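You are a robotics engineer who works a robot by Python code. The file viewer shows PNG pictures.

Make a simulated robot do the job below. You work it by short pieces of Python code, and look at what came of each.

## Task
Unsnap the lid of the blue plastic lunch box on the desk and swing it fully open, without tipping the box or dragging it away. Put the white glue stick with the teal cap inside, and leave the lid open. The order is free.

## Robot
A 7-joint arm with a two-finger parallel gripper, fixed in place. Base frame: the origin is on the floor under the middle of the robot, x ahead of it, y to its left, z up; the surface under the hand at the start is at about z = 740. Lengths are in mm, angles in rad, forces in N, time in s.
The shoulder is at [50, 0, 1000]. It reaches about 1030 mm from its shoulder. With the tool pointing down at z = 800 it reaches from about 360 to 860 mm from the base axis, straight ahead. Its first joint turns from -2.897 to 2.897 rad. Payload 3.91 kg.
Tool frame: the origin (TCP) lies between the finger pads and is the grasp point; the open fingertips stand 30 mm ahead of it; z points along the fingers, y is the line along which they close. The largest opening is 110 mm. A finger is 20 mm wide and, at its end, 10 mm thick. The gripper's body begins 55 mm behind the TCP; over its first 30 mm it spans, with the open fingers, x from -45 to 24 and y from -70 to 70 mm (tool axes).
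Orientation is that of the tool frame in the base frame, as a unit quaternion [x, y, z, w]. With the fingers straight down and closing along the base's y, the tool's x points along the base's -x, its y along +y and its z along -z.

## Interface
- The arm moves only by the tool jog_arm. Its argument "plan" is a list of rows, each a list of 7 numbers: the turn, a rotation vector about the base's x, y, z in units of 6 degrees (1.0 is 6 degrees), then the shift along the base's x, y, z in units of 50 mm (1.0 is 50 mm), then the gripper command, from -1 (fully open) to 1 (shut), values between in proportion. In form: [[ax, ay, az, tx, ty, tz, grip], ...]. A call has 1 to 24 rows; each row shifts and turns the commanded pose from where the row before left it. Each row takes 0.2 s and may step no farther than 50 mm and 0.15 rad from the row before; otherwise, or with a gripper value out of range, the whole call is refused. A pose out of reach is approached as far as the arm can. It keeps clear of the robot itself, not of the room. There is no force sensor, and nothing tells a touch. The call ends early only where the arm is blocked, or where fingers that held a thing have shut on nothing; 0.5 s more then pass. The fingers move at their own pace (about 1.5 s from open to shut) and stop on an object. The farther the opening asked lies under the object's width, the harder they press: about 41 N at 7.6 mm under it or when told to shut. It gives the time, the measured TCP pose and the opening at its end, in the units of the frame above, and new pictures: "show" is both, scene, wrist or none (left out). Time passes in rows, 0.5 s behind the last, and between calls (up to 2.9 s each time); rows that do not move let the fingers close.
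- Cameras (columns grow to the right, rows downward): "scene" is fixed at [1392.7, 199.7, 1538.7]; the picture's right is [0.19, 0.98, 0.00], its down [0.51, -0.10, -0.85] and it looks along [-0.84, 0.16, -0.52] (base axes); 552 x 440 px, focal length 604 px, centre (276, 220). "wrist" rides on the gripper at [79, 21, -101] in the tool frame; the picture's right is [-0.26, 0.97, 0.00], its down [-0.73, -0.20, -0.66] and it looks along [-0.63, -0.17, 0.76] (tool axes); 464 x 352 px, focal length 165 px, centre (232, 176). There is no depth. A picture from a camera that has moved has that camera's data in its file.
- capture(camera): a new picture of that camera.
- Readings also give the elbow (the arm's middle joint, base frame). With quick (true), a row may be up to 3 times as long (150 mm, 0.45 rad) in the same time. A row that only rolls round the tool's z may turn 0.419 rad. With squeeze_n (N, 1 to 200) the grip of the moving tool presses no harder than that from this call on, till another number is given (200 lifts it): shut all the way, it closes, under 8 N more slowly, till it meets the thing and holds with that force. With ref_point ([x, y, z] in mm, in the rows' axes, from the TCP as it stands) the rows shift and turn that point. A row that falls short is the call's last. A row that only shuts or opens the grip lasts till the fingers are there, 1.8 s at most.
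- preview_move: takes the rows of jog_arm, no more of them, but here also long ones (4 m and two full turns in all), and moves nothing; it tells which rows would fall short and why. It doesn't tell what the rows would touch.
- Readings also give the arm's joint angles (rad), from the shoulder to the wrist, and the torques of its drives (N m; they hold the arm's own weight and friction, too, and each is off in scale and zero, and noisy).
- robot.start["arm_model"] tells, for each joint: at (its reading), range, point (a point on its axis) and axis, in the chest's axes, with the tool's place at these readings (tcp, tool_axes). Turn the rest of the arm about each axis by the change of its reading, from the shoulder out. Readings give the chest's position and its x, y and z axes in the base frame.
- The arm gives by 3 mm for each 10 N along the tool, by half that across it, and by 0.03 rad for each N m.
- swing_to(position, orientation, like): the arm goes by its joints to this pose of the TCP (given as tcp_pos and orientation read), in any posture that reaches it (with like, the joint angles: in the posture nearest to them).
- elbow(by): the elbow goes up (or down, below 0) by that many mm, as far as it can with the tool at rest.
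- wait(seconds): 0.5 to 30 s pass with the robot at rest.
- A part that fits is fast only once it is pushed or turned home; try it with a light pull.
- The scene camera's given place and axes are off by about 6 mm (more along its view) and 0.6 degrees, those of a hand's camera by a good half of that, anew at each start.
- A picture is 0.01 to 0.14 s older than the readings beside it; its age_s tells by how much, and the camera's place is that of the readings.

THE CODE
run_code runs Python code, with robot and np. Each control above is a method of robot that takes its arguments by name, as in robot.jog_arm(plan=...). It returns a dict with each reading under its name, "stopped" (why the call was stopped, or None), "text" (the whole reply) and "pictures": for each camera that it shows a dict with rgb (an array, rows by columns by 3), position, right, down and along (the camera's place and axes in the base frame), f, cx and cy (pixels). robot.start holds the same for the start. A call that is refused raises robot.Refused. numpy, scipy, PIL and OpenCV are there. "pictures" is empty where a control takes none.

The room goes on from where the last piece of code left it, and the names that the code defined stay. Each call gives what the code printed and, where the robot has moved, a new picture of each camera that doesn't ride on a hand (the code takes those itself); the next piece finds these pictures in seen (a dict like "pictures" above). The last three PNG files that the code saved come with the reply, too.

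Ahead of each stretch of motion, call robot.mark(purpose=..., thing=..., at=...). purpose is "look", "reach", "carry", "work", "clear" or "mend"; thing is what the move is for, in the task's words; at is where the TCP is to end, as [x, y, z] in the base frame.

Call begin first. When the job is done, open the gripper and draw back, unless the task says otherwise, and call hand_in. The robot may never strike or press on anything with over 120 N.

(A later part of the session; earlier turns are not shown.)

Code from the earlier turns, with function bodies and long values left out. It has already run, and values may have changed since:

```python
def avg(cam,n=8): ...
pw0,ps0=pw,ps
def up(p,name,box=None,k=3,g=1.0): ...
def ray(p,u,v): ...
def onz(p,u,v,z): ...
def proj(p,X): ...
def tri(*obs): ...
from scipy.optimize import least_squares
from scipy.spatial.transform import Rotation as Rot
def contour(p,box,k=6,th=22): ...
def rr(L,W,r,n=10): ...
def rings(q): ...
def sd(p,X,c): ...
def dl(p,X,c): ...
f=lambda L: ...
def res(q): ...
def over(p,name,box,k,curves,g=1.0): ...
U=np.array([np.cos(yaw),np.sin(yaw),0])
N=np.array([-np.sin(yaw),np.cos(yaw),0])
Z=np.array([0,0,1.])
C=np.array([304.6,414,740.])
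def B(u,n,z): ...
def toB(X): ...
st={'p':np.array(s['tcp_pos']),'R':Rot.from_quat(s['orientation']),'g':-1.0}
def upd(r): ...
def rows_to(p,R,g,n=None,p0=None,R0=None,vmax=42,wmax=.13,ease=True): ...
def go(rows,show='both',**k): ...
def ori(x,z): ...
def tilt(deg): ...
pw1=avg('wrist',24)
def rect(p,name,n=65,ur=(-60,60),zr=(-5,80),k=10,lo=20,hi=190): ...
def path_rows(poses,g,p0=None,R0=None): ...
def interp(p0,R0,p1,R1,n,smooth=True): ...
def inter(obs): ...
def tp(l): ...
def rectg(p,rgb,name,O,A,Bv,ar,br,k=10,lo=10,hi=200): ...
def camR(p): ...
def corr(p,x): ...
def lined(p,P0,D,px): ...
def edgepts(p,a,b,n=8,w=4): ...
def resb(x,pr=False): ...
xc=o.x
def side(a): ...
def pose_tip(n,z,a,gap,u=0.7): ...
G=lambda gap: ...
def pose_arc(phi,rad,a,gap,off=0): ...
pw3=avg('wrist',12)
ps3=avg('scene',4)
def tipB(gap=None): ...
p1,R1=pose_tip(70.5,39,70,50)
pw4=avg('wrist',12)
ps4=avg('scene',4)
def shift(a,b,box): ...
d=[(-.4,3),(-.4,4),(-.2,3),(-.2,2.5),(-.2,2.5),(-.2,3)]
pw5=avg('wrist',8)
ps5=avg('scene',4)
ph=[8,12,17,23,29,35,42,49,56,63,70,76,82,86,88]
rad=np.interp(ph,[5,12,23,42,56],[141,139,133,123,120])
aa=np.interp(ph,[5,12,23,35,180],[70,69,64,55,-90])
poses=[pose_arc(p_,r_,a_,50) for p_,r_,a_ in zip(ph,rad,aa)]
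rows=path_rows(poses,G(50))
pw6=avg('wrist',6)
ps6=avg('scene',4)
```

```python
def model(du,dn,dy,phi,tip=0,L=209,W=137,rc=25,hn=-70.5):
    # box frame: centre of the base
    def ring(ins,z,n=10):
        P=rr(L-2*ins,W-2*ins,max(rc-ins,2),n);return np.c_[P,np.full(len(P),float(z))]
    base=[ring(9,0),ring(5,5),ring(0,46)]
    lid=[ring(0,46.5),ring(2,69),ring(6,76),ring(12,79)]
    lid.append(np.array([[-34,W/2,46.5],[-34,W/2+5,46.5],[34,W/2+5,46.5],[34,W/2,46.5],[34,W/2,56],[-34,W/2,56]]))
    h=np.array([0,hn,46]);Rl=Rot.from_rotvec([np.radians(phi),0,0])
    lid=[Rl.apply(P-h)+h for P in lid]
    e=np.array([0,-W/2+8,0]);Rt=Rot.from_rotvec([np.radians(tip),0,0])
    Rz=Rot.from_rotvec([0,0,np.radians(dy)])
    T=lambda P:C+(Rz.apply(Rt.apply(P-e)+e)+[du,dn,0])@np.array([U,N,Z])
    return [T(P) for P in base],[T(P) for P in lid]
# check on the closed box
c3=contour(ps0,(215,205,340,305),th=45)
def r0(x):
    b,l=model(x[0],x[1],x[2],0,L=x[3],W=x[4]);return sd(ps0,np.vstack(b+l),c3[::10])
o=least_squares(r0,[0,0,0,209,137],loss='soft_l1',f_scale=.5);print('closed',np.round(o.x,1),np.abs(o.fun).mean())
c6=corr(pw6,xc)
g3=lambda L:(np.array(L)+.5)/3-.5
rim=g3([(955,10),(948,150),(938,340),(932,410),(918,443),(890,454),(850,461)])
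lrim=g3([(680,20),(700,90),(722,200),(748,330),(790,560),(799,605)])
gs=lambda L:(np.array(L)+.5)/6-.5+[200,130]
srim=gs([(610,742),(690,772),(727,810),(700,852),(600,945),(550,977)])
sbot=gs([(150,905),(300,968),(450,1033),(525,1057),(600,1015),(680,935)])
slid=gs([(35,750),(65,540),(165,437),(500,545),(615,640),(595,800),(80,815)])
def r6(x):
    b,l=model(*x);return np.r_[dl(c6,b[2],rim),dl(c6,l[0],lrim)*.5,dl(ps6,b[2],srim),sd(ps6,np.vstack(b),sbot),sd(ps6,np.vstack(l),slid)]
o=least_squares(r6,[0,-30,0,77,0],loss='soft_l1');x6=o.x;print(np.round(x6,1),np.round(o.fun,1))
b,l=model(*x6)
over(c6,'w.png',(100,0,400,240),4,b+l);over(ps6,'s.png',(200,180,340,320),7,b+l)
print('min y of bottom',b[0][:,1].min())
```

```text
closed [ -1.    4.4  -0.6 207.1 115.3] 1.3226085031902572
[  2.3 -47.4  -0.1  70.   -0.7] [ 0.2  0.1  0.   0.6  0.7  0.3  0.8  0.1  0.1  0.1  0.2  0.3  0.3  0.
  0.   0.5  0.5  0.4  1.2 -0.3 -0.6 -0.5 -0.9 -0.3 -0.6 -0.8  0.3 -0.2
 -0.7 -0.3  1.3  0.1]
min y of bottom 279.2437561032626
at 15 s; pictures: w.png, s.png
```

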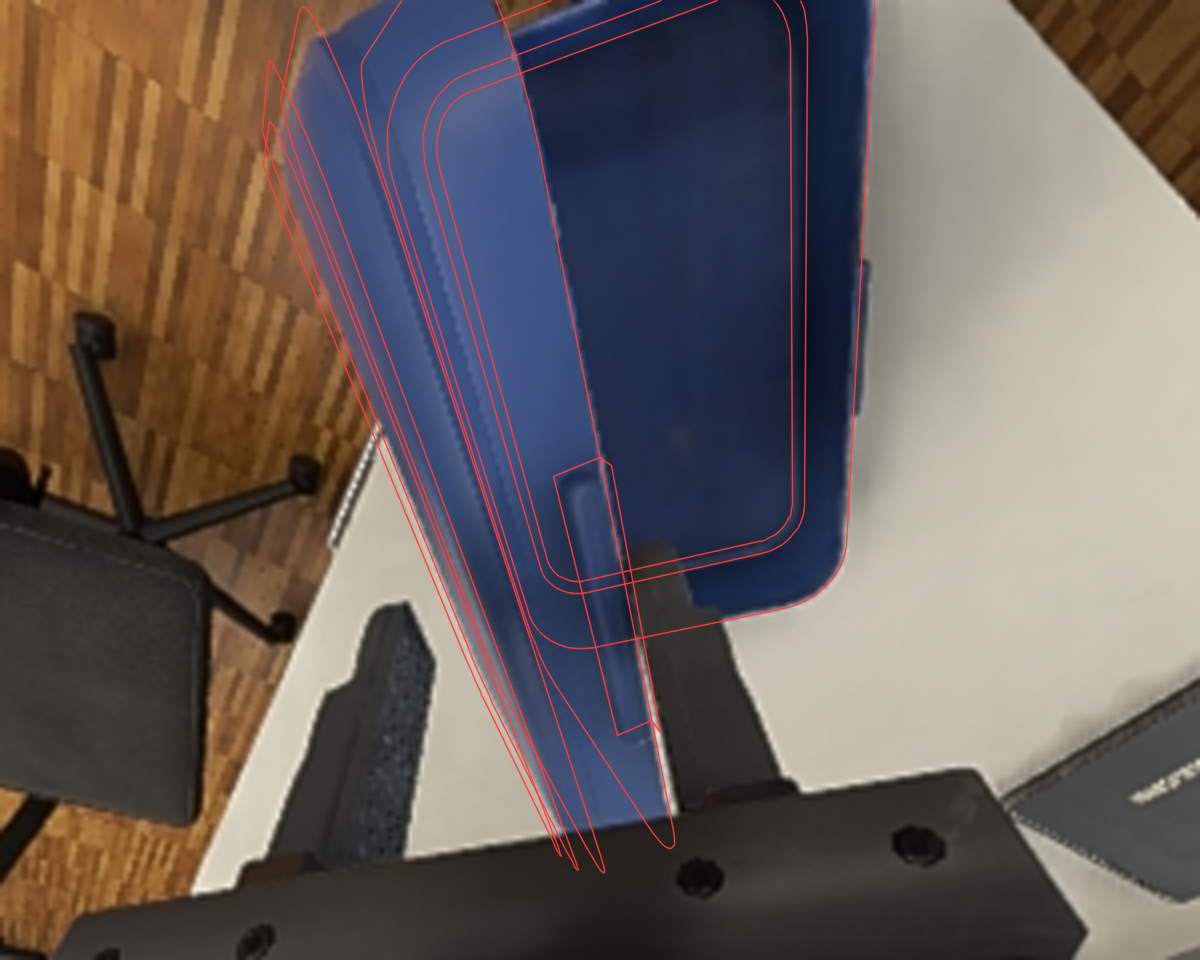

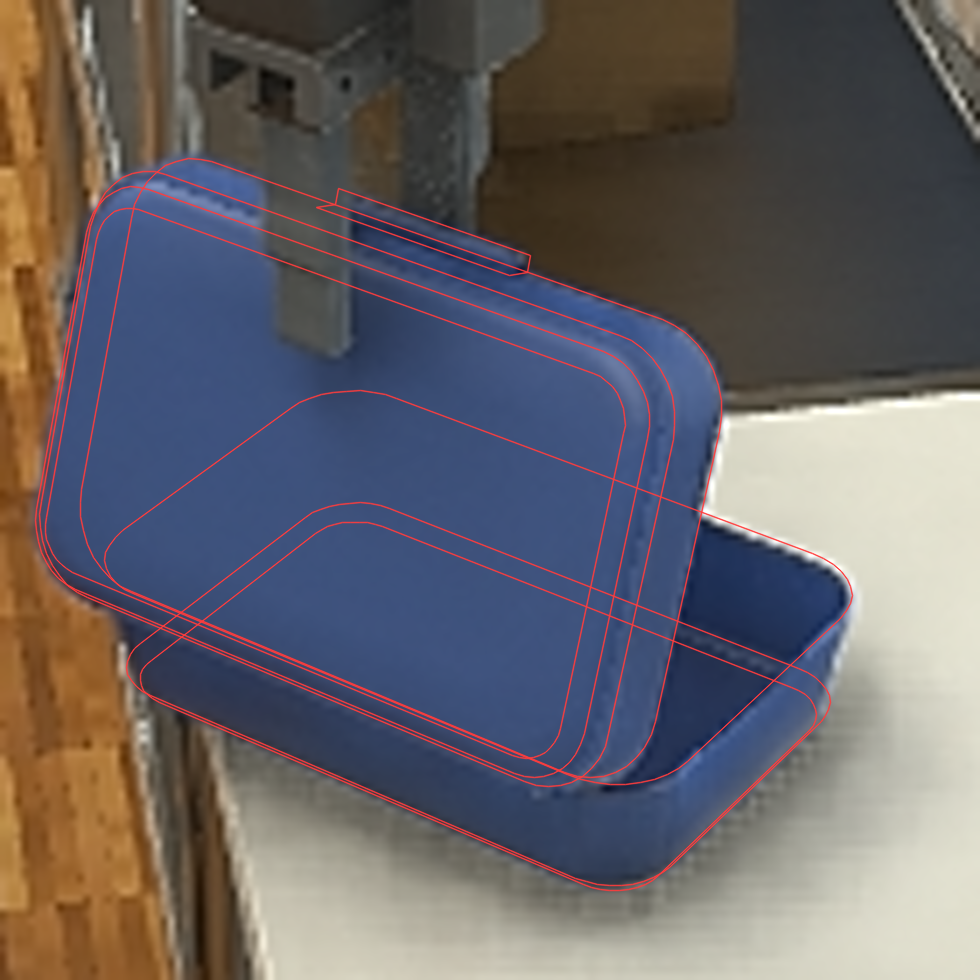

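```python
def pose_lid(hn,phi,rad,a,u=1.5,hz=46):
    # TCP on the lid's mid plane, fingertips at radius rad
    f_=np.radians(phi);r_=rad+30
    return B(u,hn+r_*np.cos(f_)-16.5*np.sin(f_),hz+r_*np.sin(f_)+16.5*np.cos(f_)),side(a)
p1,R1=pose_lid(-117.5,69.5,113,20.5)
print(toB(p1))
robot.mark(purpose='mend',thing='lid of the lunch box',at=p1.tolist())
r=go(path_rows(interp(st['p'],st['R'],p1,R1,5),G(50)))
pw7=avg('wrist',4);ps7=avg('scene',4)
b,l=model(*x6)
over(corr(pw7,xc),'w.png',(100,0,400,240),4,b+l);over(ps7,'s.png',(200,180,340,320),7,b+l)
```

```text
[  1.5 -82.9 185.7]
t 16.6 tcp [364.7, 356.3, 926.2] B [  1.4 -83.3 186.2] gap 49.7 stop None
 q [-1.0, 0.347, -0.005, 2.035, -0.454, 0.888, 0.522] 
 tau [-0.97, -20.42, -3.17, -7.18, -0.23, 0.04, 0.48]
None 5.28062059306243
None 0.6713060533998029
at 17 s; pictures: scene, w.png, s.png
```

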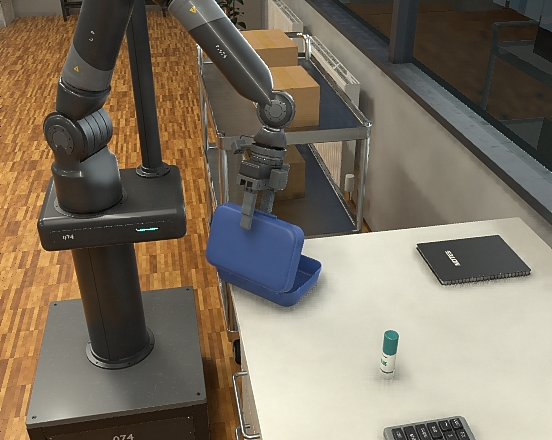

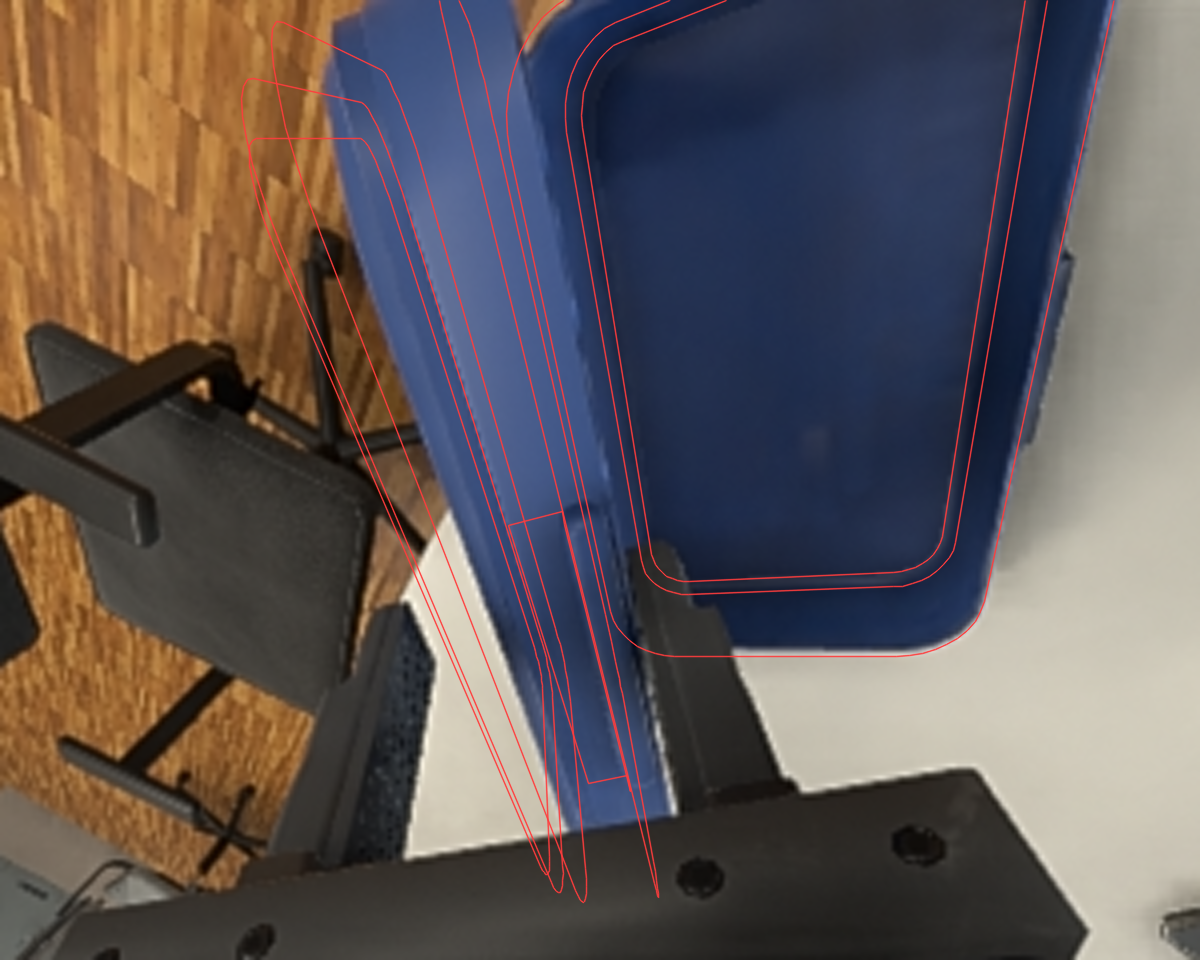

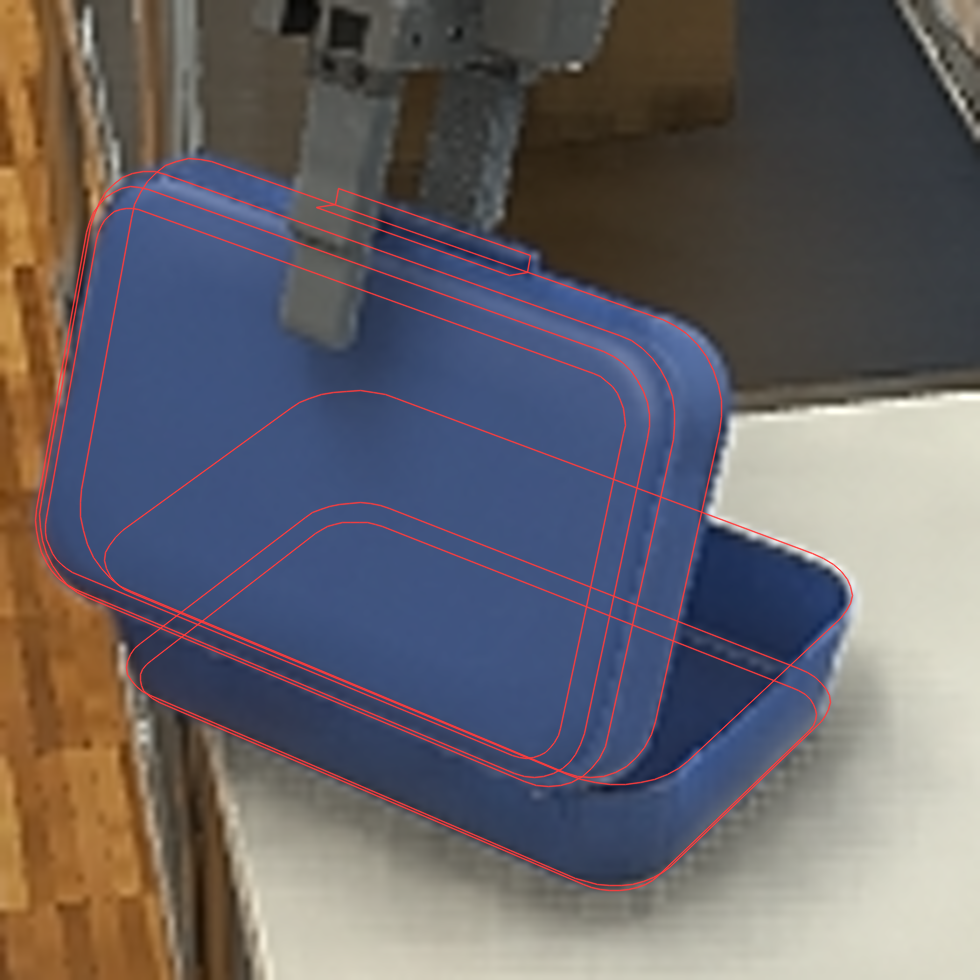

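```python
p1,R1=pose_lid(-117.5,66.3,113,23.5)
poses=interp(st['p'],st['R'],p1,R1,3,smooth=False)+[(p1,R1)]
r=go(path_rows(poses,[G(44),G(38.5),G(33),1]),squeeze_n=16)
pw8=avg('wrist',4);ps8=avg('scene',4)
b,l=model(1,-47.4,0,66.3,0)
over(corr(pw8,xc),'w.png',(100,0,400,240),4,b+l);over(ps8,'s.png',(200,180,340,320),7,b+l)
```

```text
t 18.3 tcp [358.9, 362.3, 923.2] B [  1.6 -75.  183.2] gap 29.6 stop None
 q [-1.044, 0.368, -0.014, 2.026, -0.506, 0.922, 0.583] 
 tau [-0.04, -20.46, -2.86, -7.24, -0.1, 0.0, 0.38]
None 3.449147814695245
None 0.6722221909524169
at 18 s; pictures: scene, w.png, s.png
```

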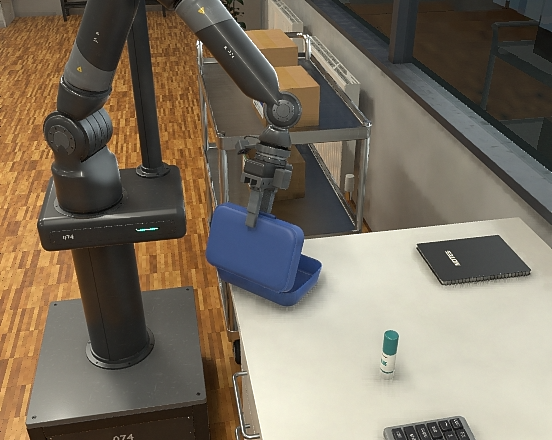

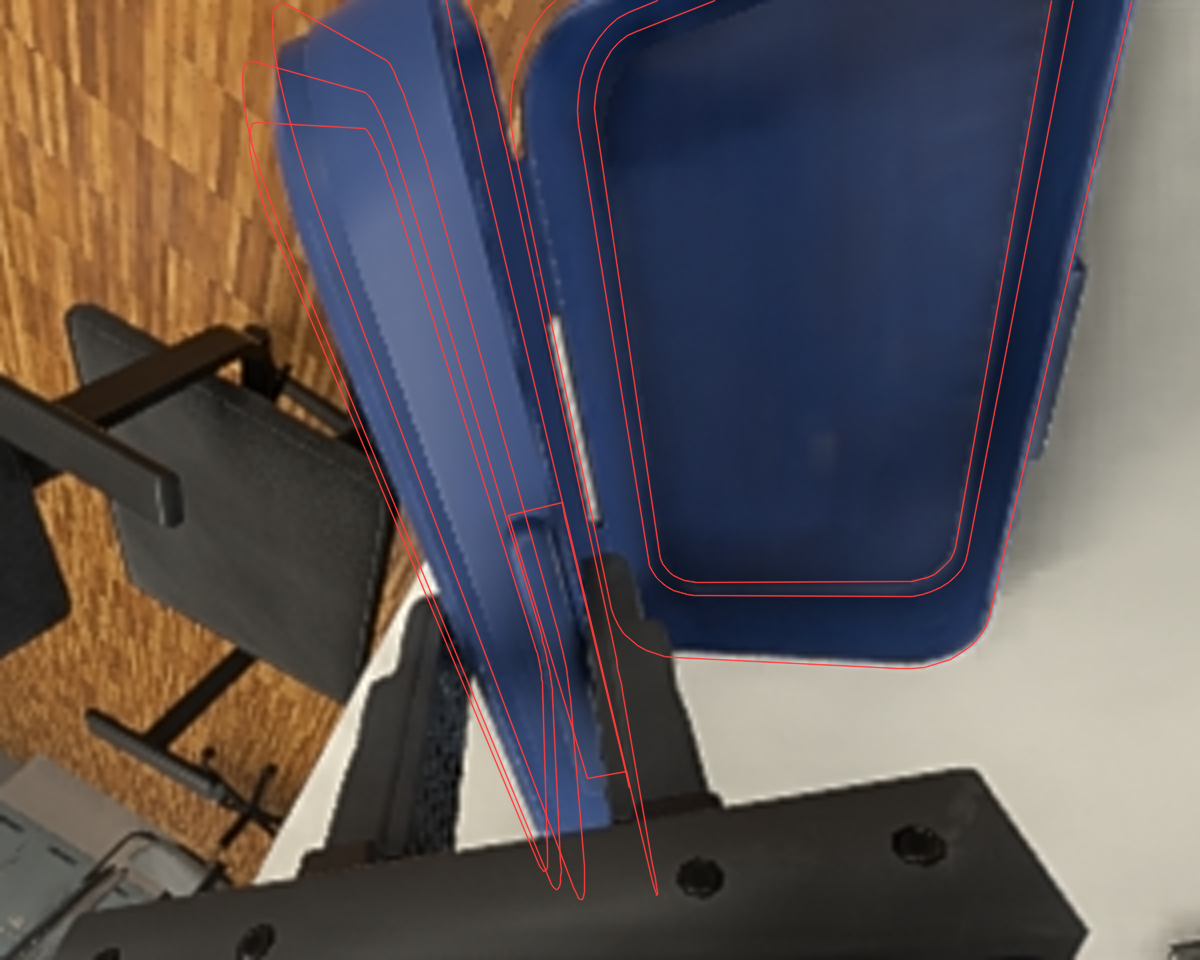

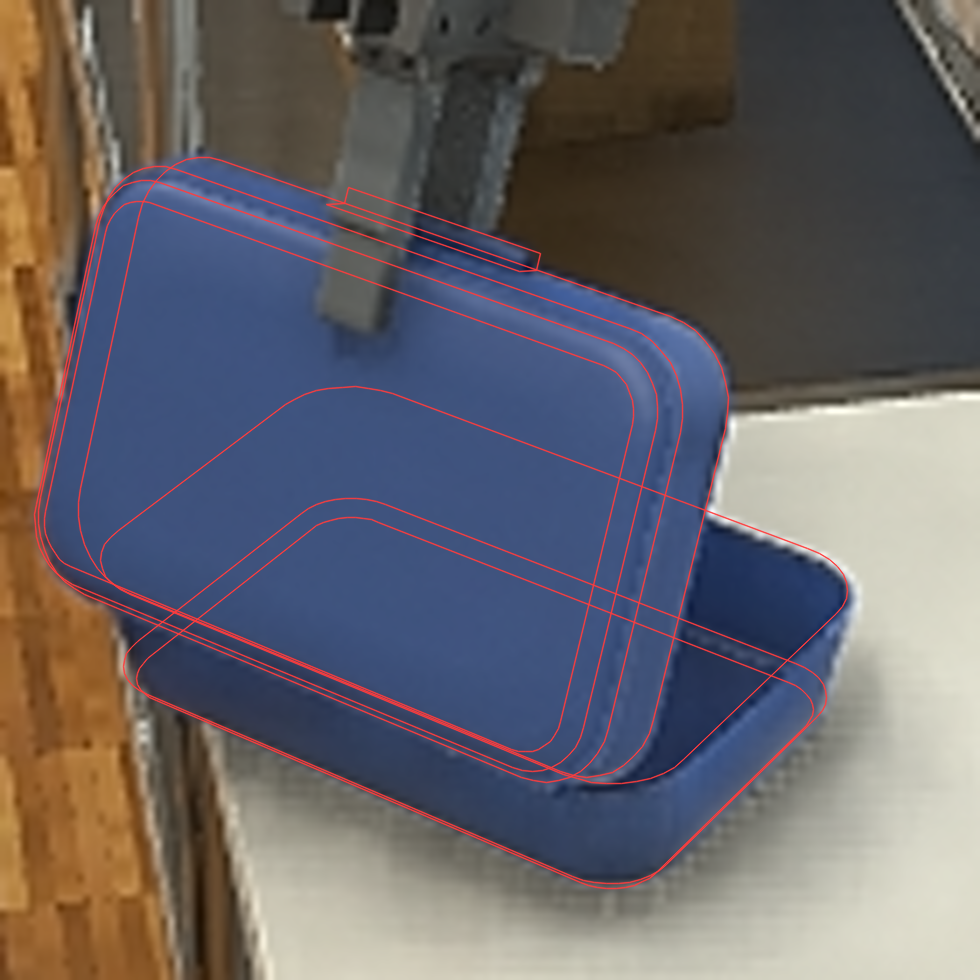

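```python
def swing(hn0,hz,dphi,dn,n,dz=0):
    h0=B(0,hn0,hz);out=[]
    for i in range(1,n+1):
        t=i/n;t=0.5*t+0.5*t*t*(3-2*t)
        Q=Rot.from_rotvec(U*np.radians(dphi*t))
        out.append((h0+N*dn*t+Z*dz*t+Q.apply(st['p']-h0),Q*st['R']))
    return out
def tool_a():
    z=st['R'].apply([0,0,1]);return np.degrees(np.arctan2(-z@N,-z@Z))
a8=tool_a();hinge_tool=st['R'].inv().apply(B(1.5,-116,45.5)-st['p'])
poses=swing(-116,45.5,25,46,9)
robot.mark(purpose='mend',thing='lunch box',at=poses[-1][0].tolist())
r=go(path_rows(poses,1))
print(tool_a(),toB(st['p']+st['R'].apply(hinge_tool)))
pw9=avg('wrist',4);ps9=avg('scene',4)
b,l=model(1,-1.4,0,67+a8-tool_a(),0)
over(corr(pw9,xc),'w.png',(100,0,400,240),4,b+l);over(ps9,'s.png',(200,180,340,320),7,b+l)
```

```text
t 20.5 tcp [369.8, 350.1, 927.8] B [  0.6 -91.3 187.8] gap 29.6 stop None
 q [-0.714, 0.307, 0.124, 2.053, -0.016, 0.785, 0.047] 
 tau [-1.94, -18.12, -2.32, -7.26, 0.21, -0.28, 0.57]
-1.4891255716902143 [  0.6 -69.8  45.7]
None 1.244226746597973
None 0.6714866007066019
at 21 s; pictures: scene, w.png, s.png
```

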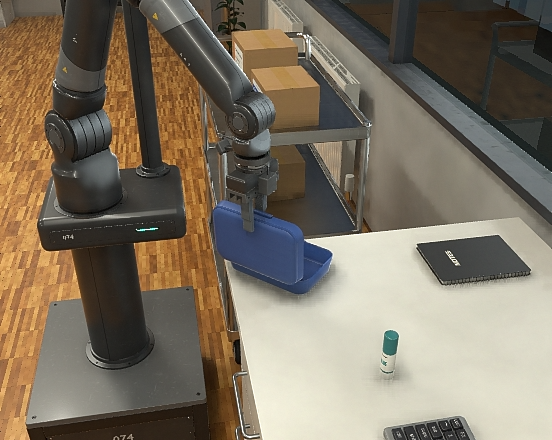

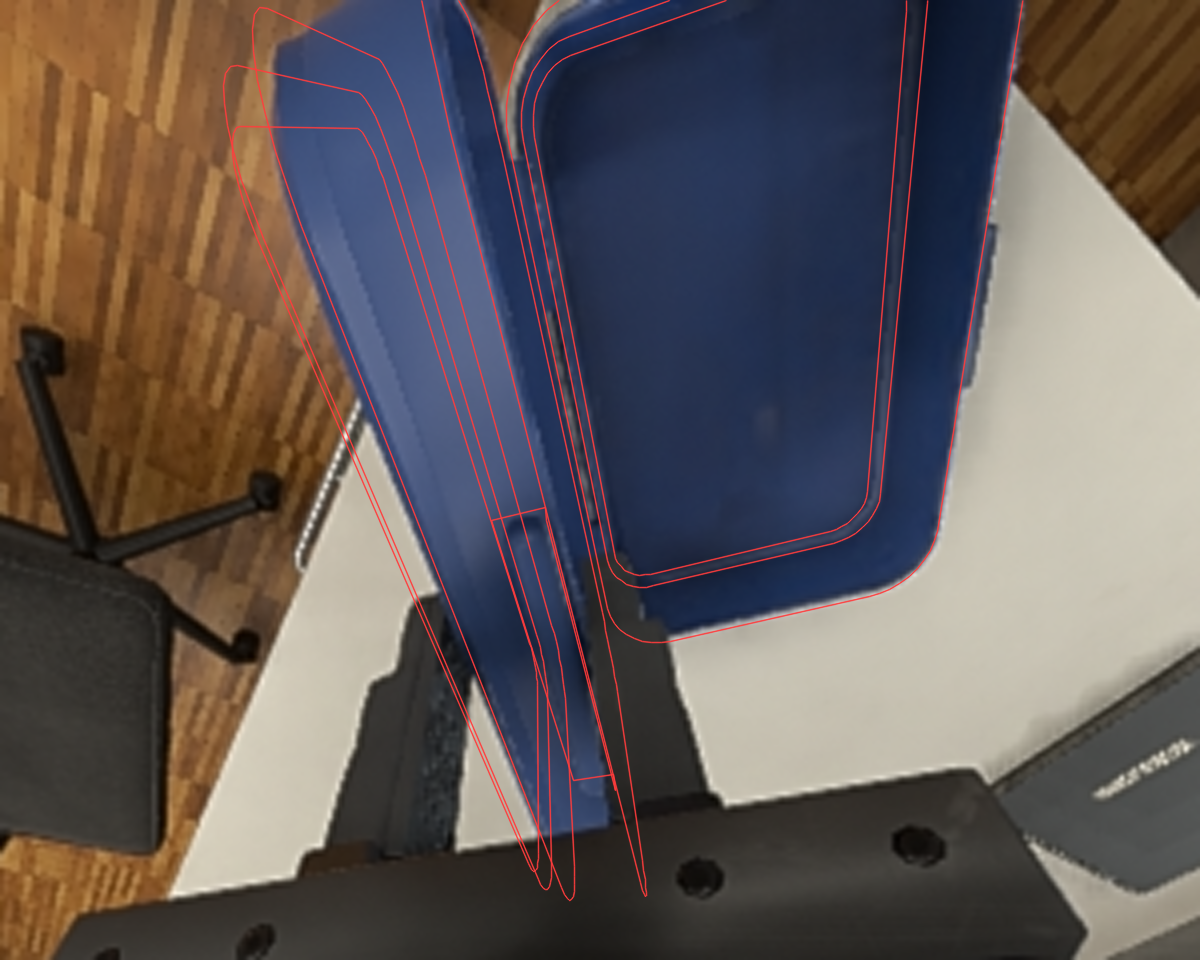

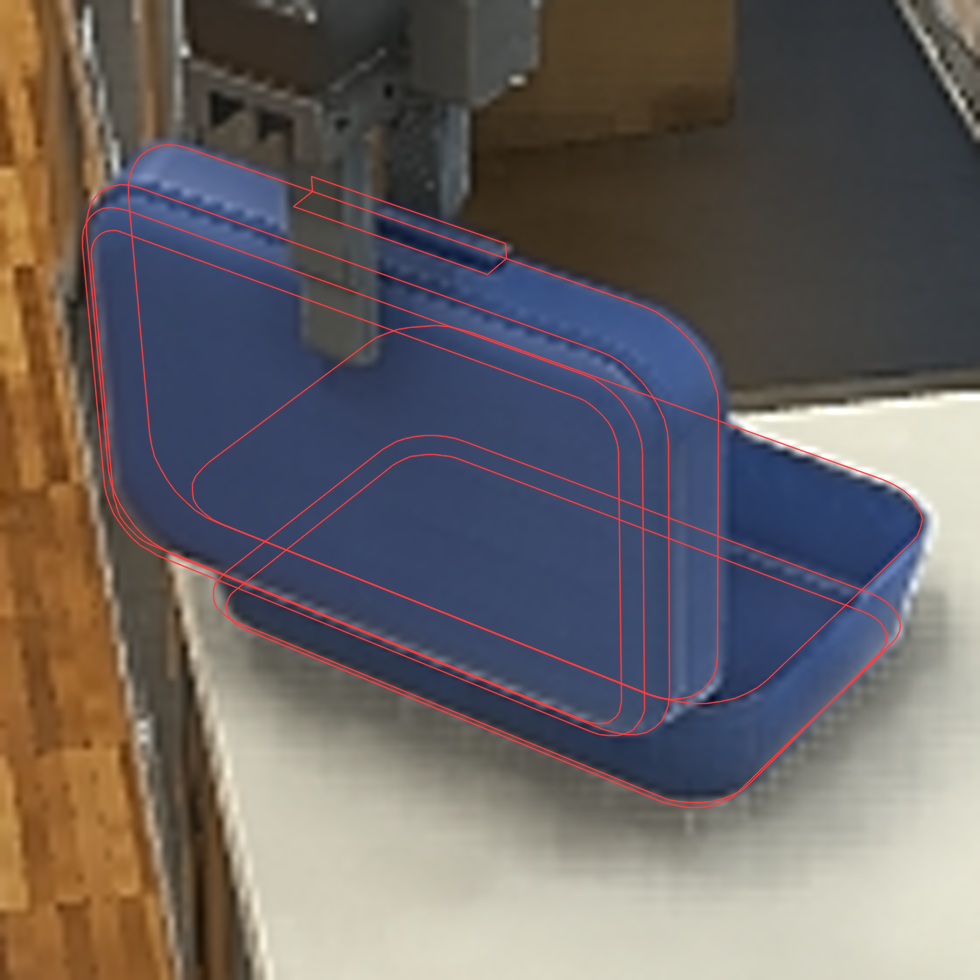

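```python
def rimrow(p):
    a=np.asarray(p['rgb']).astype(float)[237:256,316:326]
    m=np.clip((200-a[...,0])/130,0,1);return 256-m.sum(0).mean()
ref=rimrow(ps9);print(ref)
def swing_abs(dphi,n,hn=-70,hz=45.5):
    h0=st['p']+st['R'].apply(hinge_tool);h1=B(1,hn,hz);out=[]
    for i in range(1,n+1):
        t=i/n;Q=Rot.from_rotvec(U*np.radians(dphi*t))
        out.append((h0+(h1-h0)*t*0.6+Q.apply(st['p']-h0),Q*st['R']))
    return out
for k in range(4):
    poses=swing_abs(10,2)
    robot.mark(purpose='work',thing='lid of the lunch box',at=poses[-1][0].tolist())
    r=go(path_rows(poses,1))
    d=ref-rimrow(r['pictures']['scene'])
    print('phi',66.5+a8-tool_a(),toB(st['p']+st['R'].apply(hinge_tool)),'rim rise px',d)
    if abs(d)>1.3: break
pw9=avg('wrist',4);ps10=avg('scene',4)
b,l=model(1,-1.4,0,66.5+a8-tool_a(),0)
over(corr(pw9,xc),'w.png',(100,0,400,240),4,b+l[:1]);over(ps10,'s.png',(180,180,340,320),7,b+l[:1])
```

```text
246.7023076923077
t 21.4 tcp [386.4, 333.8, 923.0] B [   0.7 -114.6  183. ] gap 29.5 stop None
 q [-0.543, 0.33, 0.18, 2.053, 0.199, 0.792, -0.225] 
 tau [-1.24, -20.12, -2.27, -7.27, 0.14, -0.31, 0.43]
phi 101.56293049261873 [  0.4 -69.   46.7] rim rise px 0.6292307692307872
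t 22.3 tcp [404.9, 318.5, 911.1] B [   2.9 -138.5  171.1] gap 29.5 stop None
 q [-0.38, 0.386, 0.23, 2.04, 0.38, 0.836, -0.471] 
 tau [-0.74, -20.79, -1.86, -7.53, 0.48, -0.05, 0.56]
phi 111.54690507647523 [  2.7 -70.   44.8] rim rise px 6.296923076923093
None 1.9771330991766165
None 0.6715878517517635
at 22 s; pictures: scene, w.png, s.png
```

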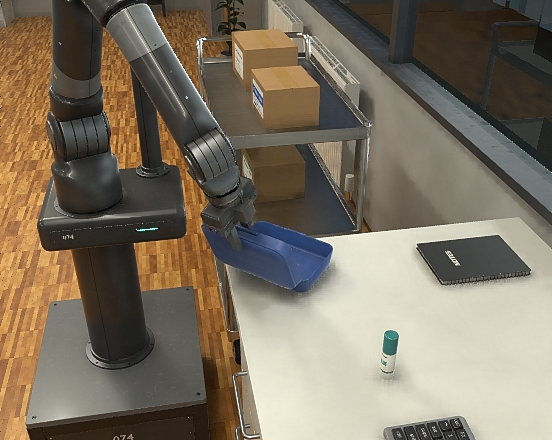

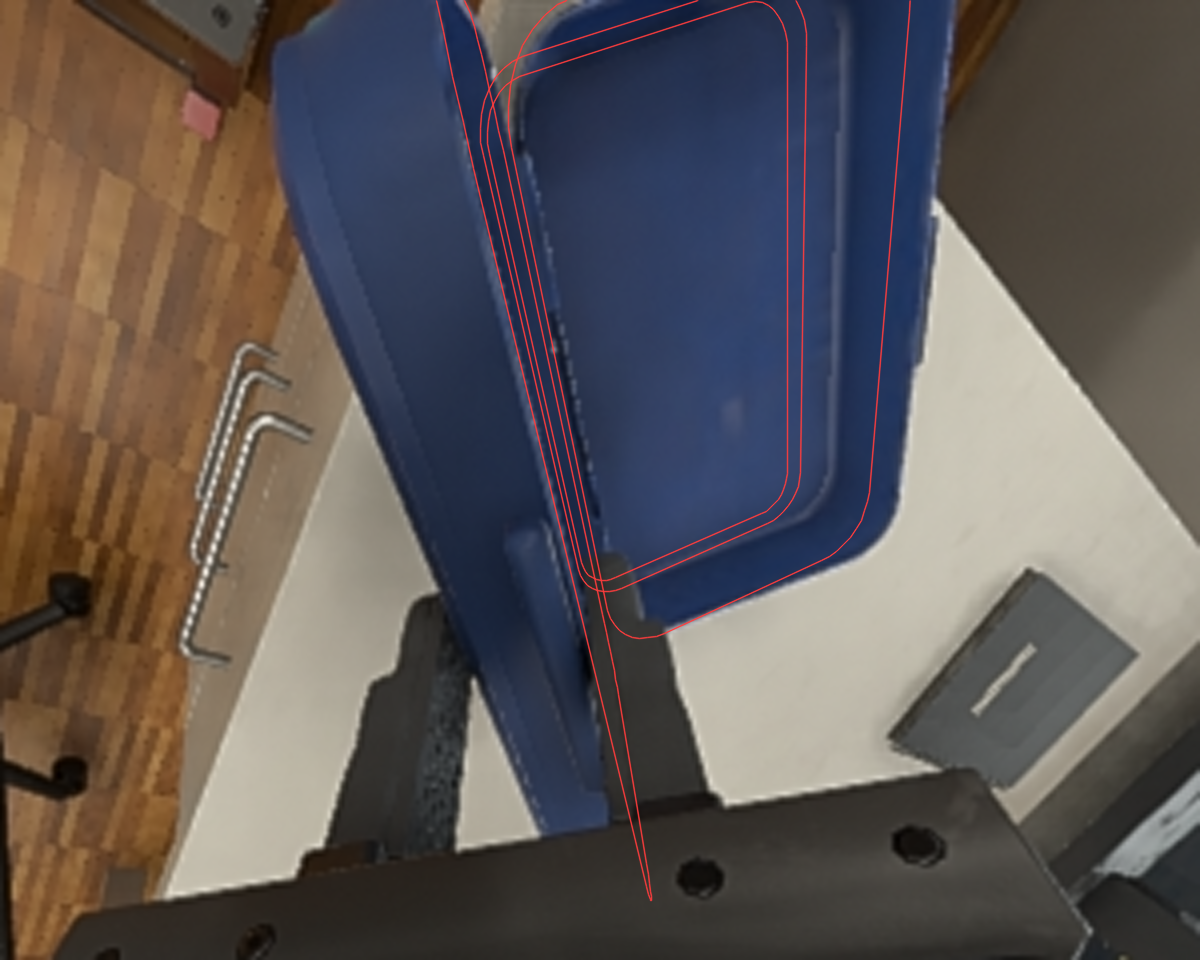

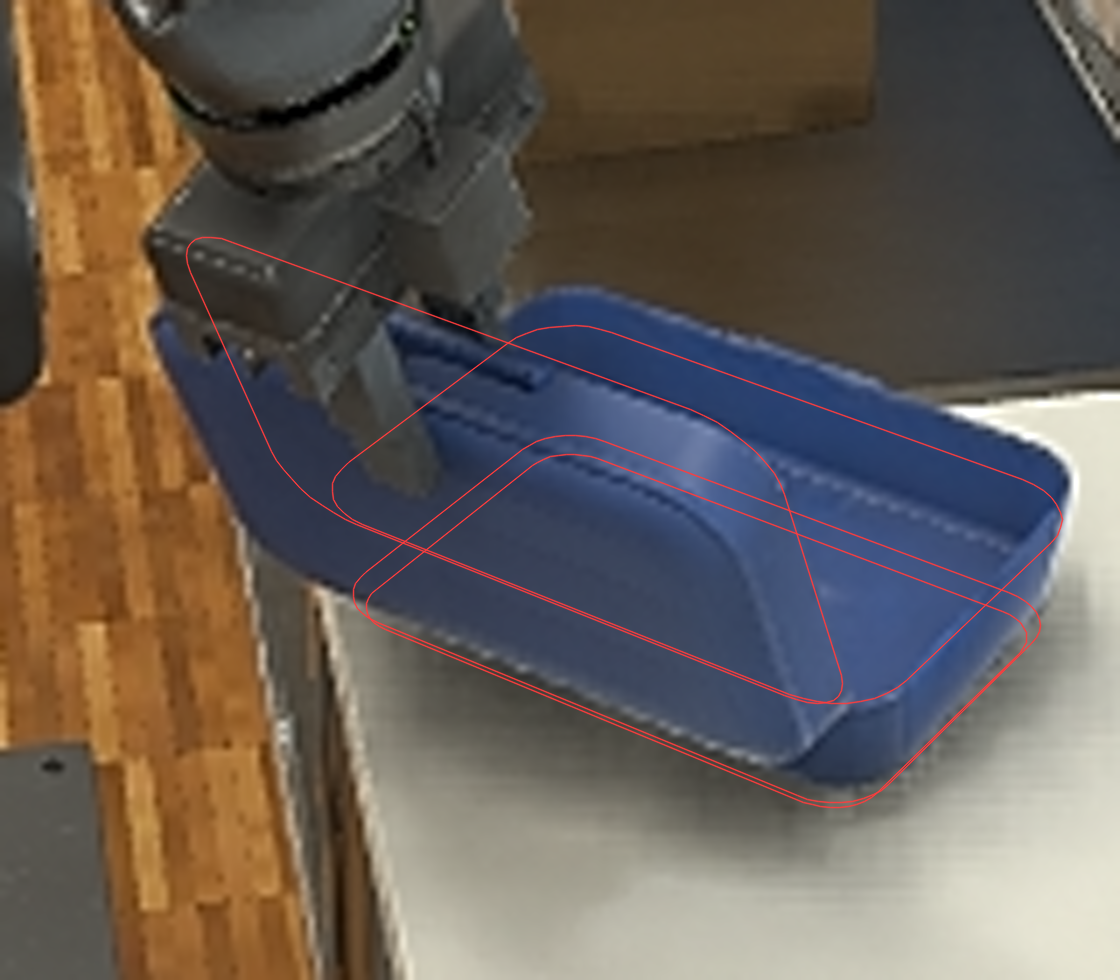

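```python
g4=lambda L:(np.array(L)+.5)/4-.5+[100,0]
g7=lambda L:(np.array(L)+.5)/7-.5+[180,180]
c9=corr(pw9,xc)
rim=g4([(951,10),(939,170),(908,420),(896,510),(870,551),(780,588),(680,627)])
srim=g7([(640,298),(850,370),(1000,425),(1060,458),(1073,487),(980,596),(890,690)])
def r9(x):
    b,l=model(x[0],x[1],x[2],105,x[3]);return np.r_[dl(c9,b[2],rim),dl(ps10,b[2],srim)]
o=least_squares(r9,[0,0,0,6],loss='soft_l1');print(np.round(o.x,1),np.round(o.fun,1))
back=float(np.clip(o.x[3]+0.7,5.5,8))
poses=swing_abs(-back,3)
robot.mark(purpose='work',thing='lid of the lunch box',at=poses[-1][0].tolist())
r=go(path_rows(poses,1))
d=ref-rimrow(r['pictures']['scene']);print('phi',66.5+a8-tool_a(),toB(st['p']+st['R'].apply(hinge_tool)),'rim rise px',d)
if abs(d)<1.5:
    robot.mark(purpose='clear',thing='lid of the lunch box',at=st['p'].tolist())
    r=go([[0,0,0,0,0,0,G(56)]])
pw10=avg('wrist',4);ps11=avg('scene',4);print(ref-rimrow(ps11))
b,l=model(1,-1.4,0,66.5+a8-tool_a(),0)
over(corr(pw10,xc),'w.png',(100,0,400,240),4,b+l[:1]);over(ps11,'s.png',(180,180,340,320),7,b+l[:1])
```

```text
[1.1 8.5 0.5 6.1] [0.8 0.6 0.2 0.3 0.3 0.4 0.4 0.4 0.6 0.1 0.2 0.5 0.  0.5]
t 23.2 tcp [393.1, 326.8, 919.7] B [   0.5 -124.2  179.7] gap 29.5 stop None
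 q [-0.49, 0.34, 0.194, 2.054, 0.258, 0.798, -0.298] 
 tau [-1.06, -19.31, -1.36, -7.68, 0.66, 0.06, 0.5]
phi 104.62241430258216 [  0.7 -71.5  46. ] rim rise px 0.9153846153846246
t 24.2 tcp [393.2, 327.2, 919.3] B [   0.8 -124.   179.3] gap 56.6 stop None
 q [-0.489, 0.342, 0.197, 2.053, 0.257, 0.801, -0.305] 
 tau [-0.6, -19.61, -1.99, -7.43, 0.43, -0.09, 0.46]
None 4.335556916592558
None 0.6710769762794938
0.5590384615384778
at 24 s; pictures: scene, w.png, s.png
```

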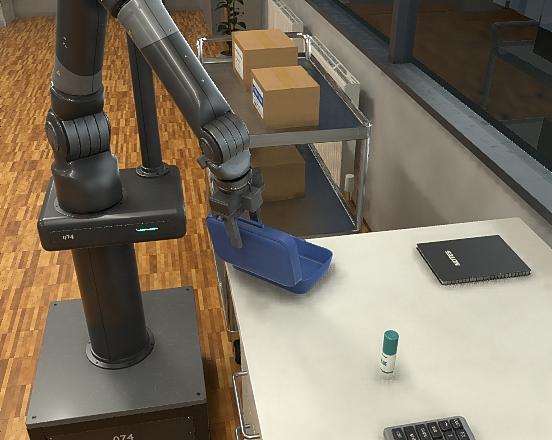

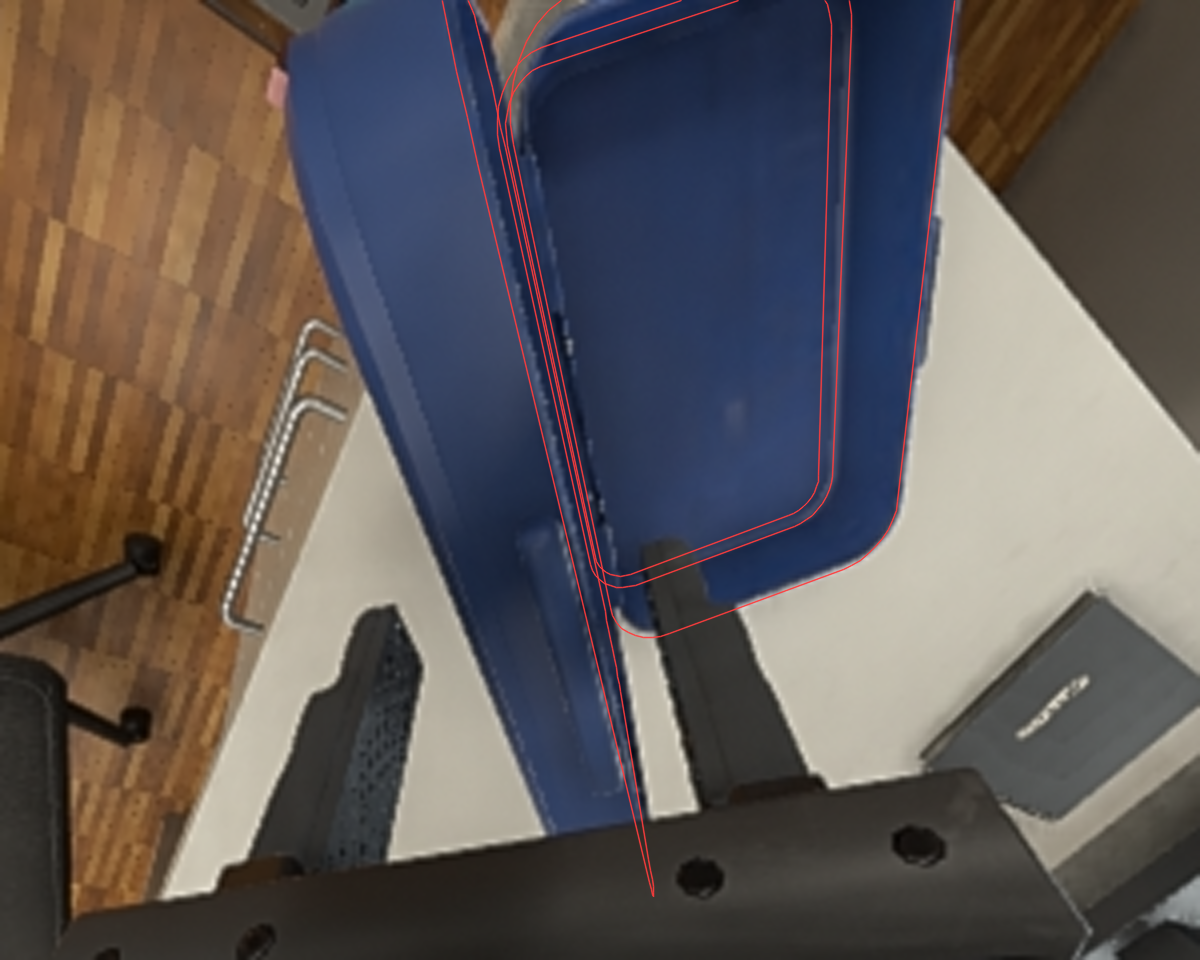

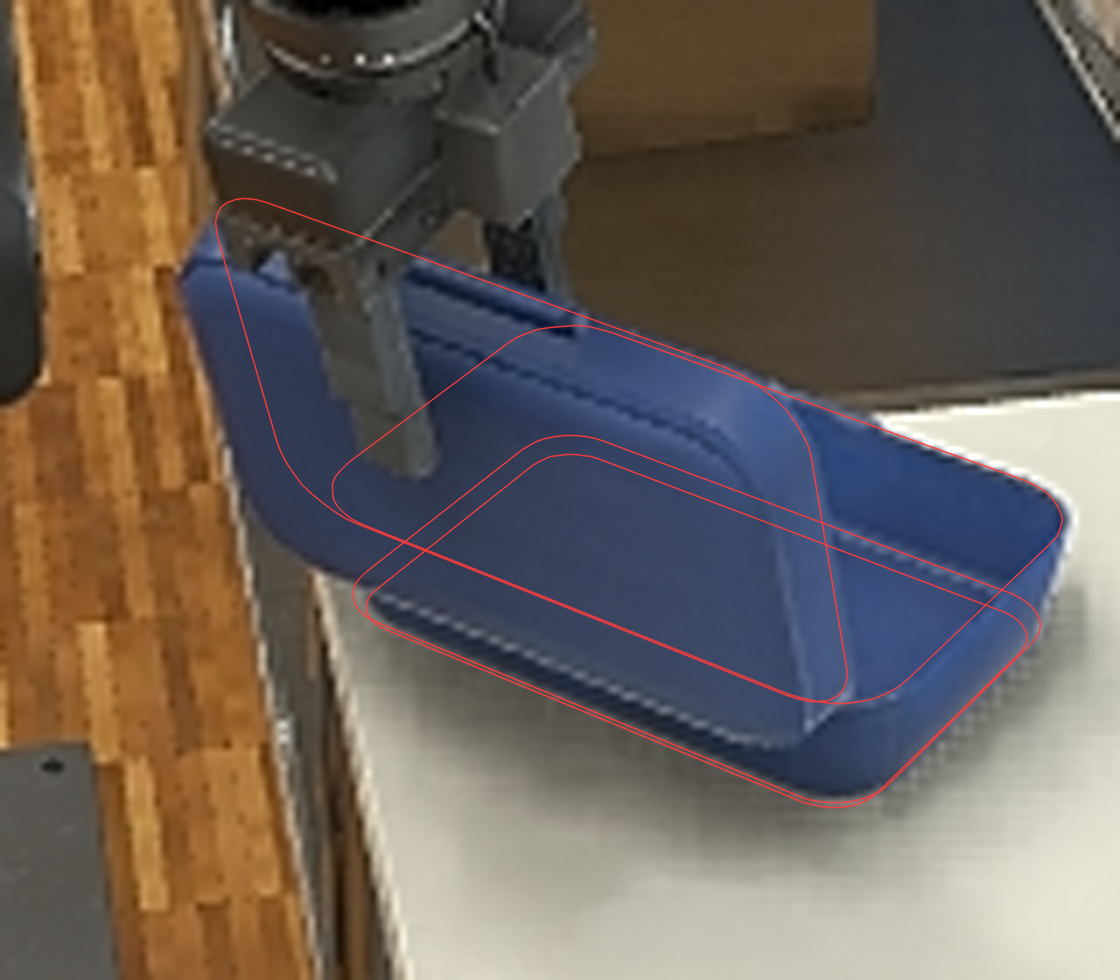

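```python
c1=corr(pw1,xc)
g10=lambda x,y:((x+.5)/10-.5+360,(y+.5)/10-.5+315)
print('top',tri((ps0,*g10(315,198)),(c1,*g3([1336,648]))))
print('bottom',tri((ps0,*g10(265,600)),(c1,*g3([1236,524])),(corr(pw0,xc),259,188)))
print(onz(ps0,*g10(265,600),740),onz(c1,*g3([1236,524]),740))
def cyl(x,y,rad,hs):
    t=np.linspace(0,2*np.pi,30)
    return [np.c_[x+rad*np.cos(t),y+rad*np.sin(t),np.full(30,740+h)] for h in hs]
cc=cyl(659,539,13,[0,15,60,97])
over(ps0,'s.png',(360,315,420,395),10,cc);over(c1,'w.png',(390,160,464,230),10,cc)
```

```text
top (array([661.29372477, 539.80272295, 835.19168568]), [array([-0.,  0.]), array([-0., -0.])])
bottom (array([660.33916778, 541.6345176 , 739.88893459]), [array([ 0.5, -0.5]), array([-1.1, -0.5]), array([-0. ,  0.4])])
[661.37959762 540.27102681 740.        ] [665.46768111 541.95047444 740.        ]
at 24 s; pictures: s.png, w.png
```

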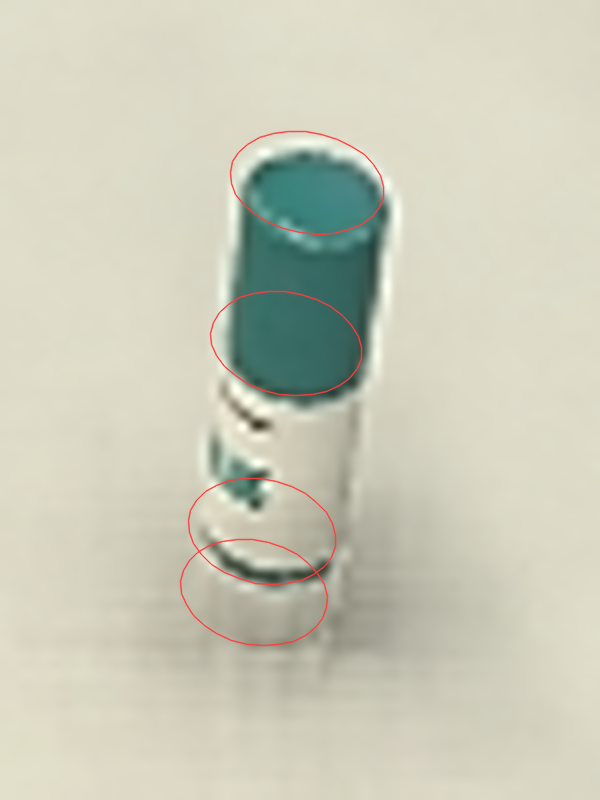

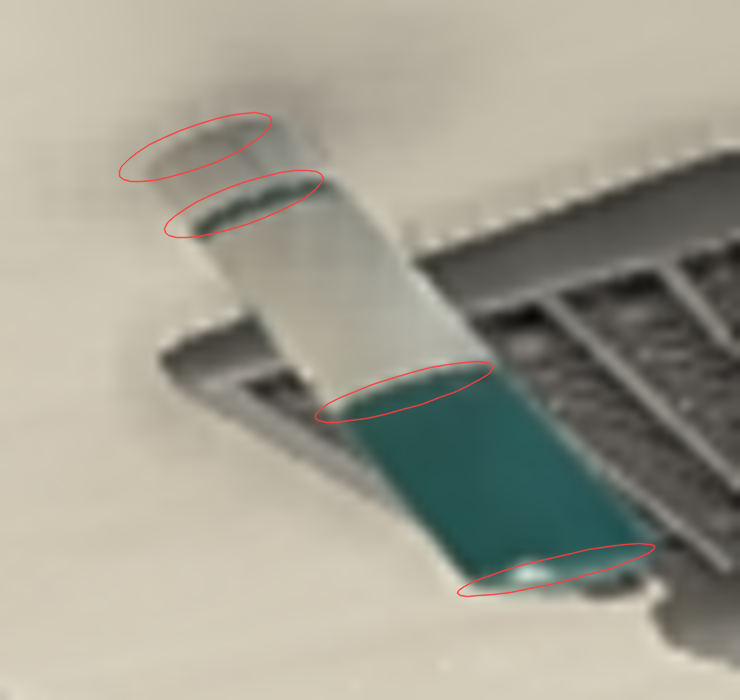

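```python
from scipy.spatial import cKDTree
def dense(P):
    Q=np.roll(P,-1,0);return np.vstack([P+(Q-P)*t for t in np.linspace(0,1,25)])
b,l=model(1,0,0,104,0);tree=cKDTree(np.vstack([dense(P) for P in b+l]))
SH=np.array([50,0,1000.])
def clear(p,R,gap):
    T=lambda L:p+R.apply(np.array(L,float))
    tips=T([[x,y*(gap/2+k),z] for x in(-10,10) for y in(-1,1) for k in (0,10) for z in(30,15,0,-20)])
    body=T([[x,y,z] for x in(-45,-10,24) for y in np.linspace(-70,70,8) for z in(-55,-85,-120)])
    w=T([[0,0,-205]])[0];d=w-SH;D=np.linalg.norm(d);d/=D;upv=Z-d*d[2];upv/=np.linalg.norm(upv)
    a_=(422**2+D**2-402**2)/(2*D);e=SH+d*a_+upv*np.sqrt(422**2-a_**2)
    fore=[w+(e-w)*t for t in np.linspace(0,1,15)]
    return [int(tree.query(X)[0].min()) for X in(tips,body,T([[79,21,-101]]),fore)]
def bez(P,t):
    P=[np.array(p,float) for p in P]
    while len(P)>1:P=[a+(b-a)*t for a,b in zip(P,P[1:])]
    return P[0]
sm=lambda t:np.clip(t,0,1)**2*(3-2*np.clip(t,0,1))
def slant(az,a):
    D=np.array([np.cos(np.radians(az)),np.sin(np.radians(az)),0]);a=np.radians(a)
    return ori(-D*np.cos(a)-Z*np.sin(a),D*np.sin(a)-Z*np.cos(a)),D
Rg,Dg=slant(-5,55)
S=np.array([661,540,740+46.])
pg=S-Rg.apply([0,0,22])
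pre=pg-Dg*30+Z*40
p0,R0=st['p'],st['R'];w=(Rg*R0.inv()).as_rotvec()
n=20
ctrl=[p0,p0-R0.apply([0,0,90]),p0-R0.apply([0,0,130]),pre+Z*170-Dg*40,pre]
poses=[(bez(ctrl,0.3*i/n+0.7*sm(i/n)),Rot.from_rotvec(w*sm((i/n-.15)/.85))*R0) for i in range(1,n+1)]
for p,R in poses: print(toB(p),clear(p,R,56))
rows=path_rows(poses,G(56));A=np.array(rows);print(np.linalg.norm(A[:,:3],axis=1).max()*6,np.linalg.norm(A[:,3:6],axis=1).max()*50)
print(robot.preview_move(plan=rows)['text'])
```

```text
[   0.9 -125.8  186.2] [10, 61, 111, 211]
[   1.  -128.2  195.9] [8, 71, 121, 221]
[   1.6 -131.1  207.5] [9, 82, 133, 233]
[   3.3 -134.1  220.2] [13, 95, 145, 246]
[   7.1 -136.7  233. ] [24, 107, 156, 258]
[  14.  -138.7  244.9] [34, 117, 163, 269]
[  25.3 -139.7  254.9] [43, 125, 166, 277]
[  41.8 -139.4  262.2] [49, 129, 165, 281]
[  63.8 -137.7  266. ] [56, 129, 160, 280]
[  91.1 -135.   265.6] [57, 126, 152, 274]
[ 122.5 -131.4  260.7] [67, 121, 140, 263]
[ 156.3 -127.4  251.2] [80, 110, 128, 248]
[ 190.5 -123.8  237.2] [96, 102, 114, 231]
[ 222.7 -120.9  219.2] [108, 94, 108, 210]
[ 251.  -119.2  198.2] [119, 89, 112, 193]
[ 273.8 -119.   175.3] [132, 84, 124, 179]
[ 290.4 -120.2  152.2] [145, 77, 137, 167]
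[ 301.2 -122.4  130.4] [155, 75, 147, 156]
[ 307.1 -125.   111.9] [161, 77, 147, 145]
[ 309.8 -127.2   98.6] [164, 79, 145, 138]
6.973586406526385 37.123525291330196
every row is in reach
at 24 s; pictures: scene
```

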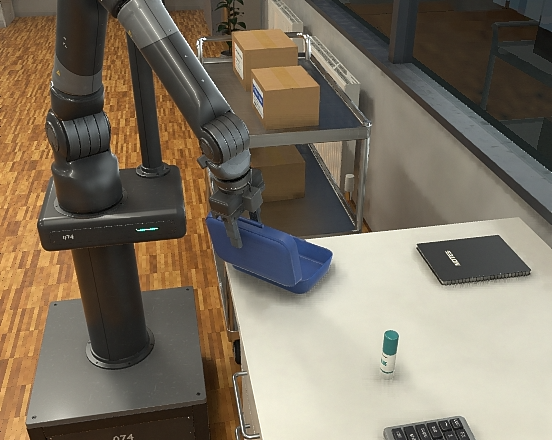

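```python
robot.mark(purpose='reach',thing='white glue stick with the teal cap',at=pre.tolist())
r=go(rows)
pw11=avg('wrist',4);c11=corr(pw11,xc)
over(c11,'w.png',(100,0,400,240),4,cyl(661,540,12,[0,15,59,95]))
print((st['R']*Rg.inv()).as_rotvec(), ref-rimrow(r['pictures']['scene']))
```

```text
t 28.8 tcp [612.0, 544.1, 837.2] B [ 308.9 -126.4   97.2] gap 56.6 stop None
 q [-1.368, 1.1, -0.705, 1.372, -0.625, 0.459, 1.747] 
 tau [-1.28, -31.65, -10.51, -6.41, -0.31, -0.08, 0.45]
None 2.8374848364267677
[ 0.00775032  0.00098009 -0.00114167] 0.6161538461538498
at 29 s; pictures: scene, w.png
```

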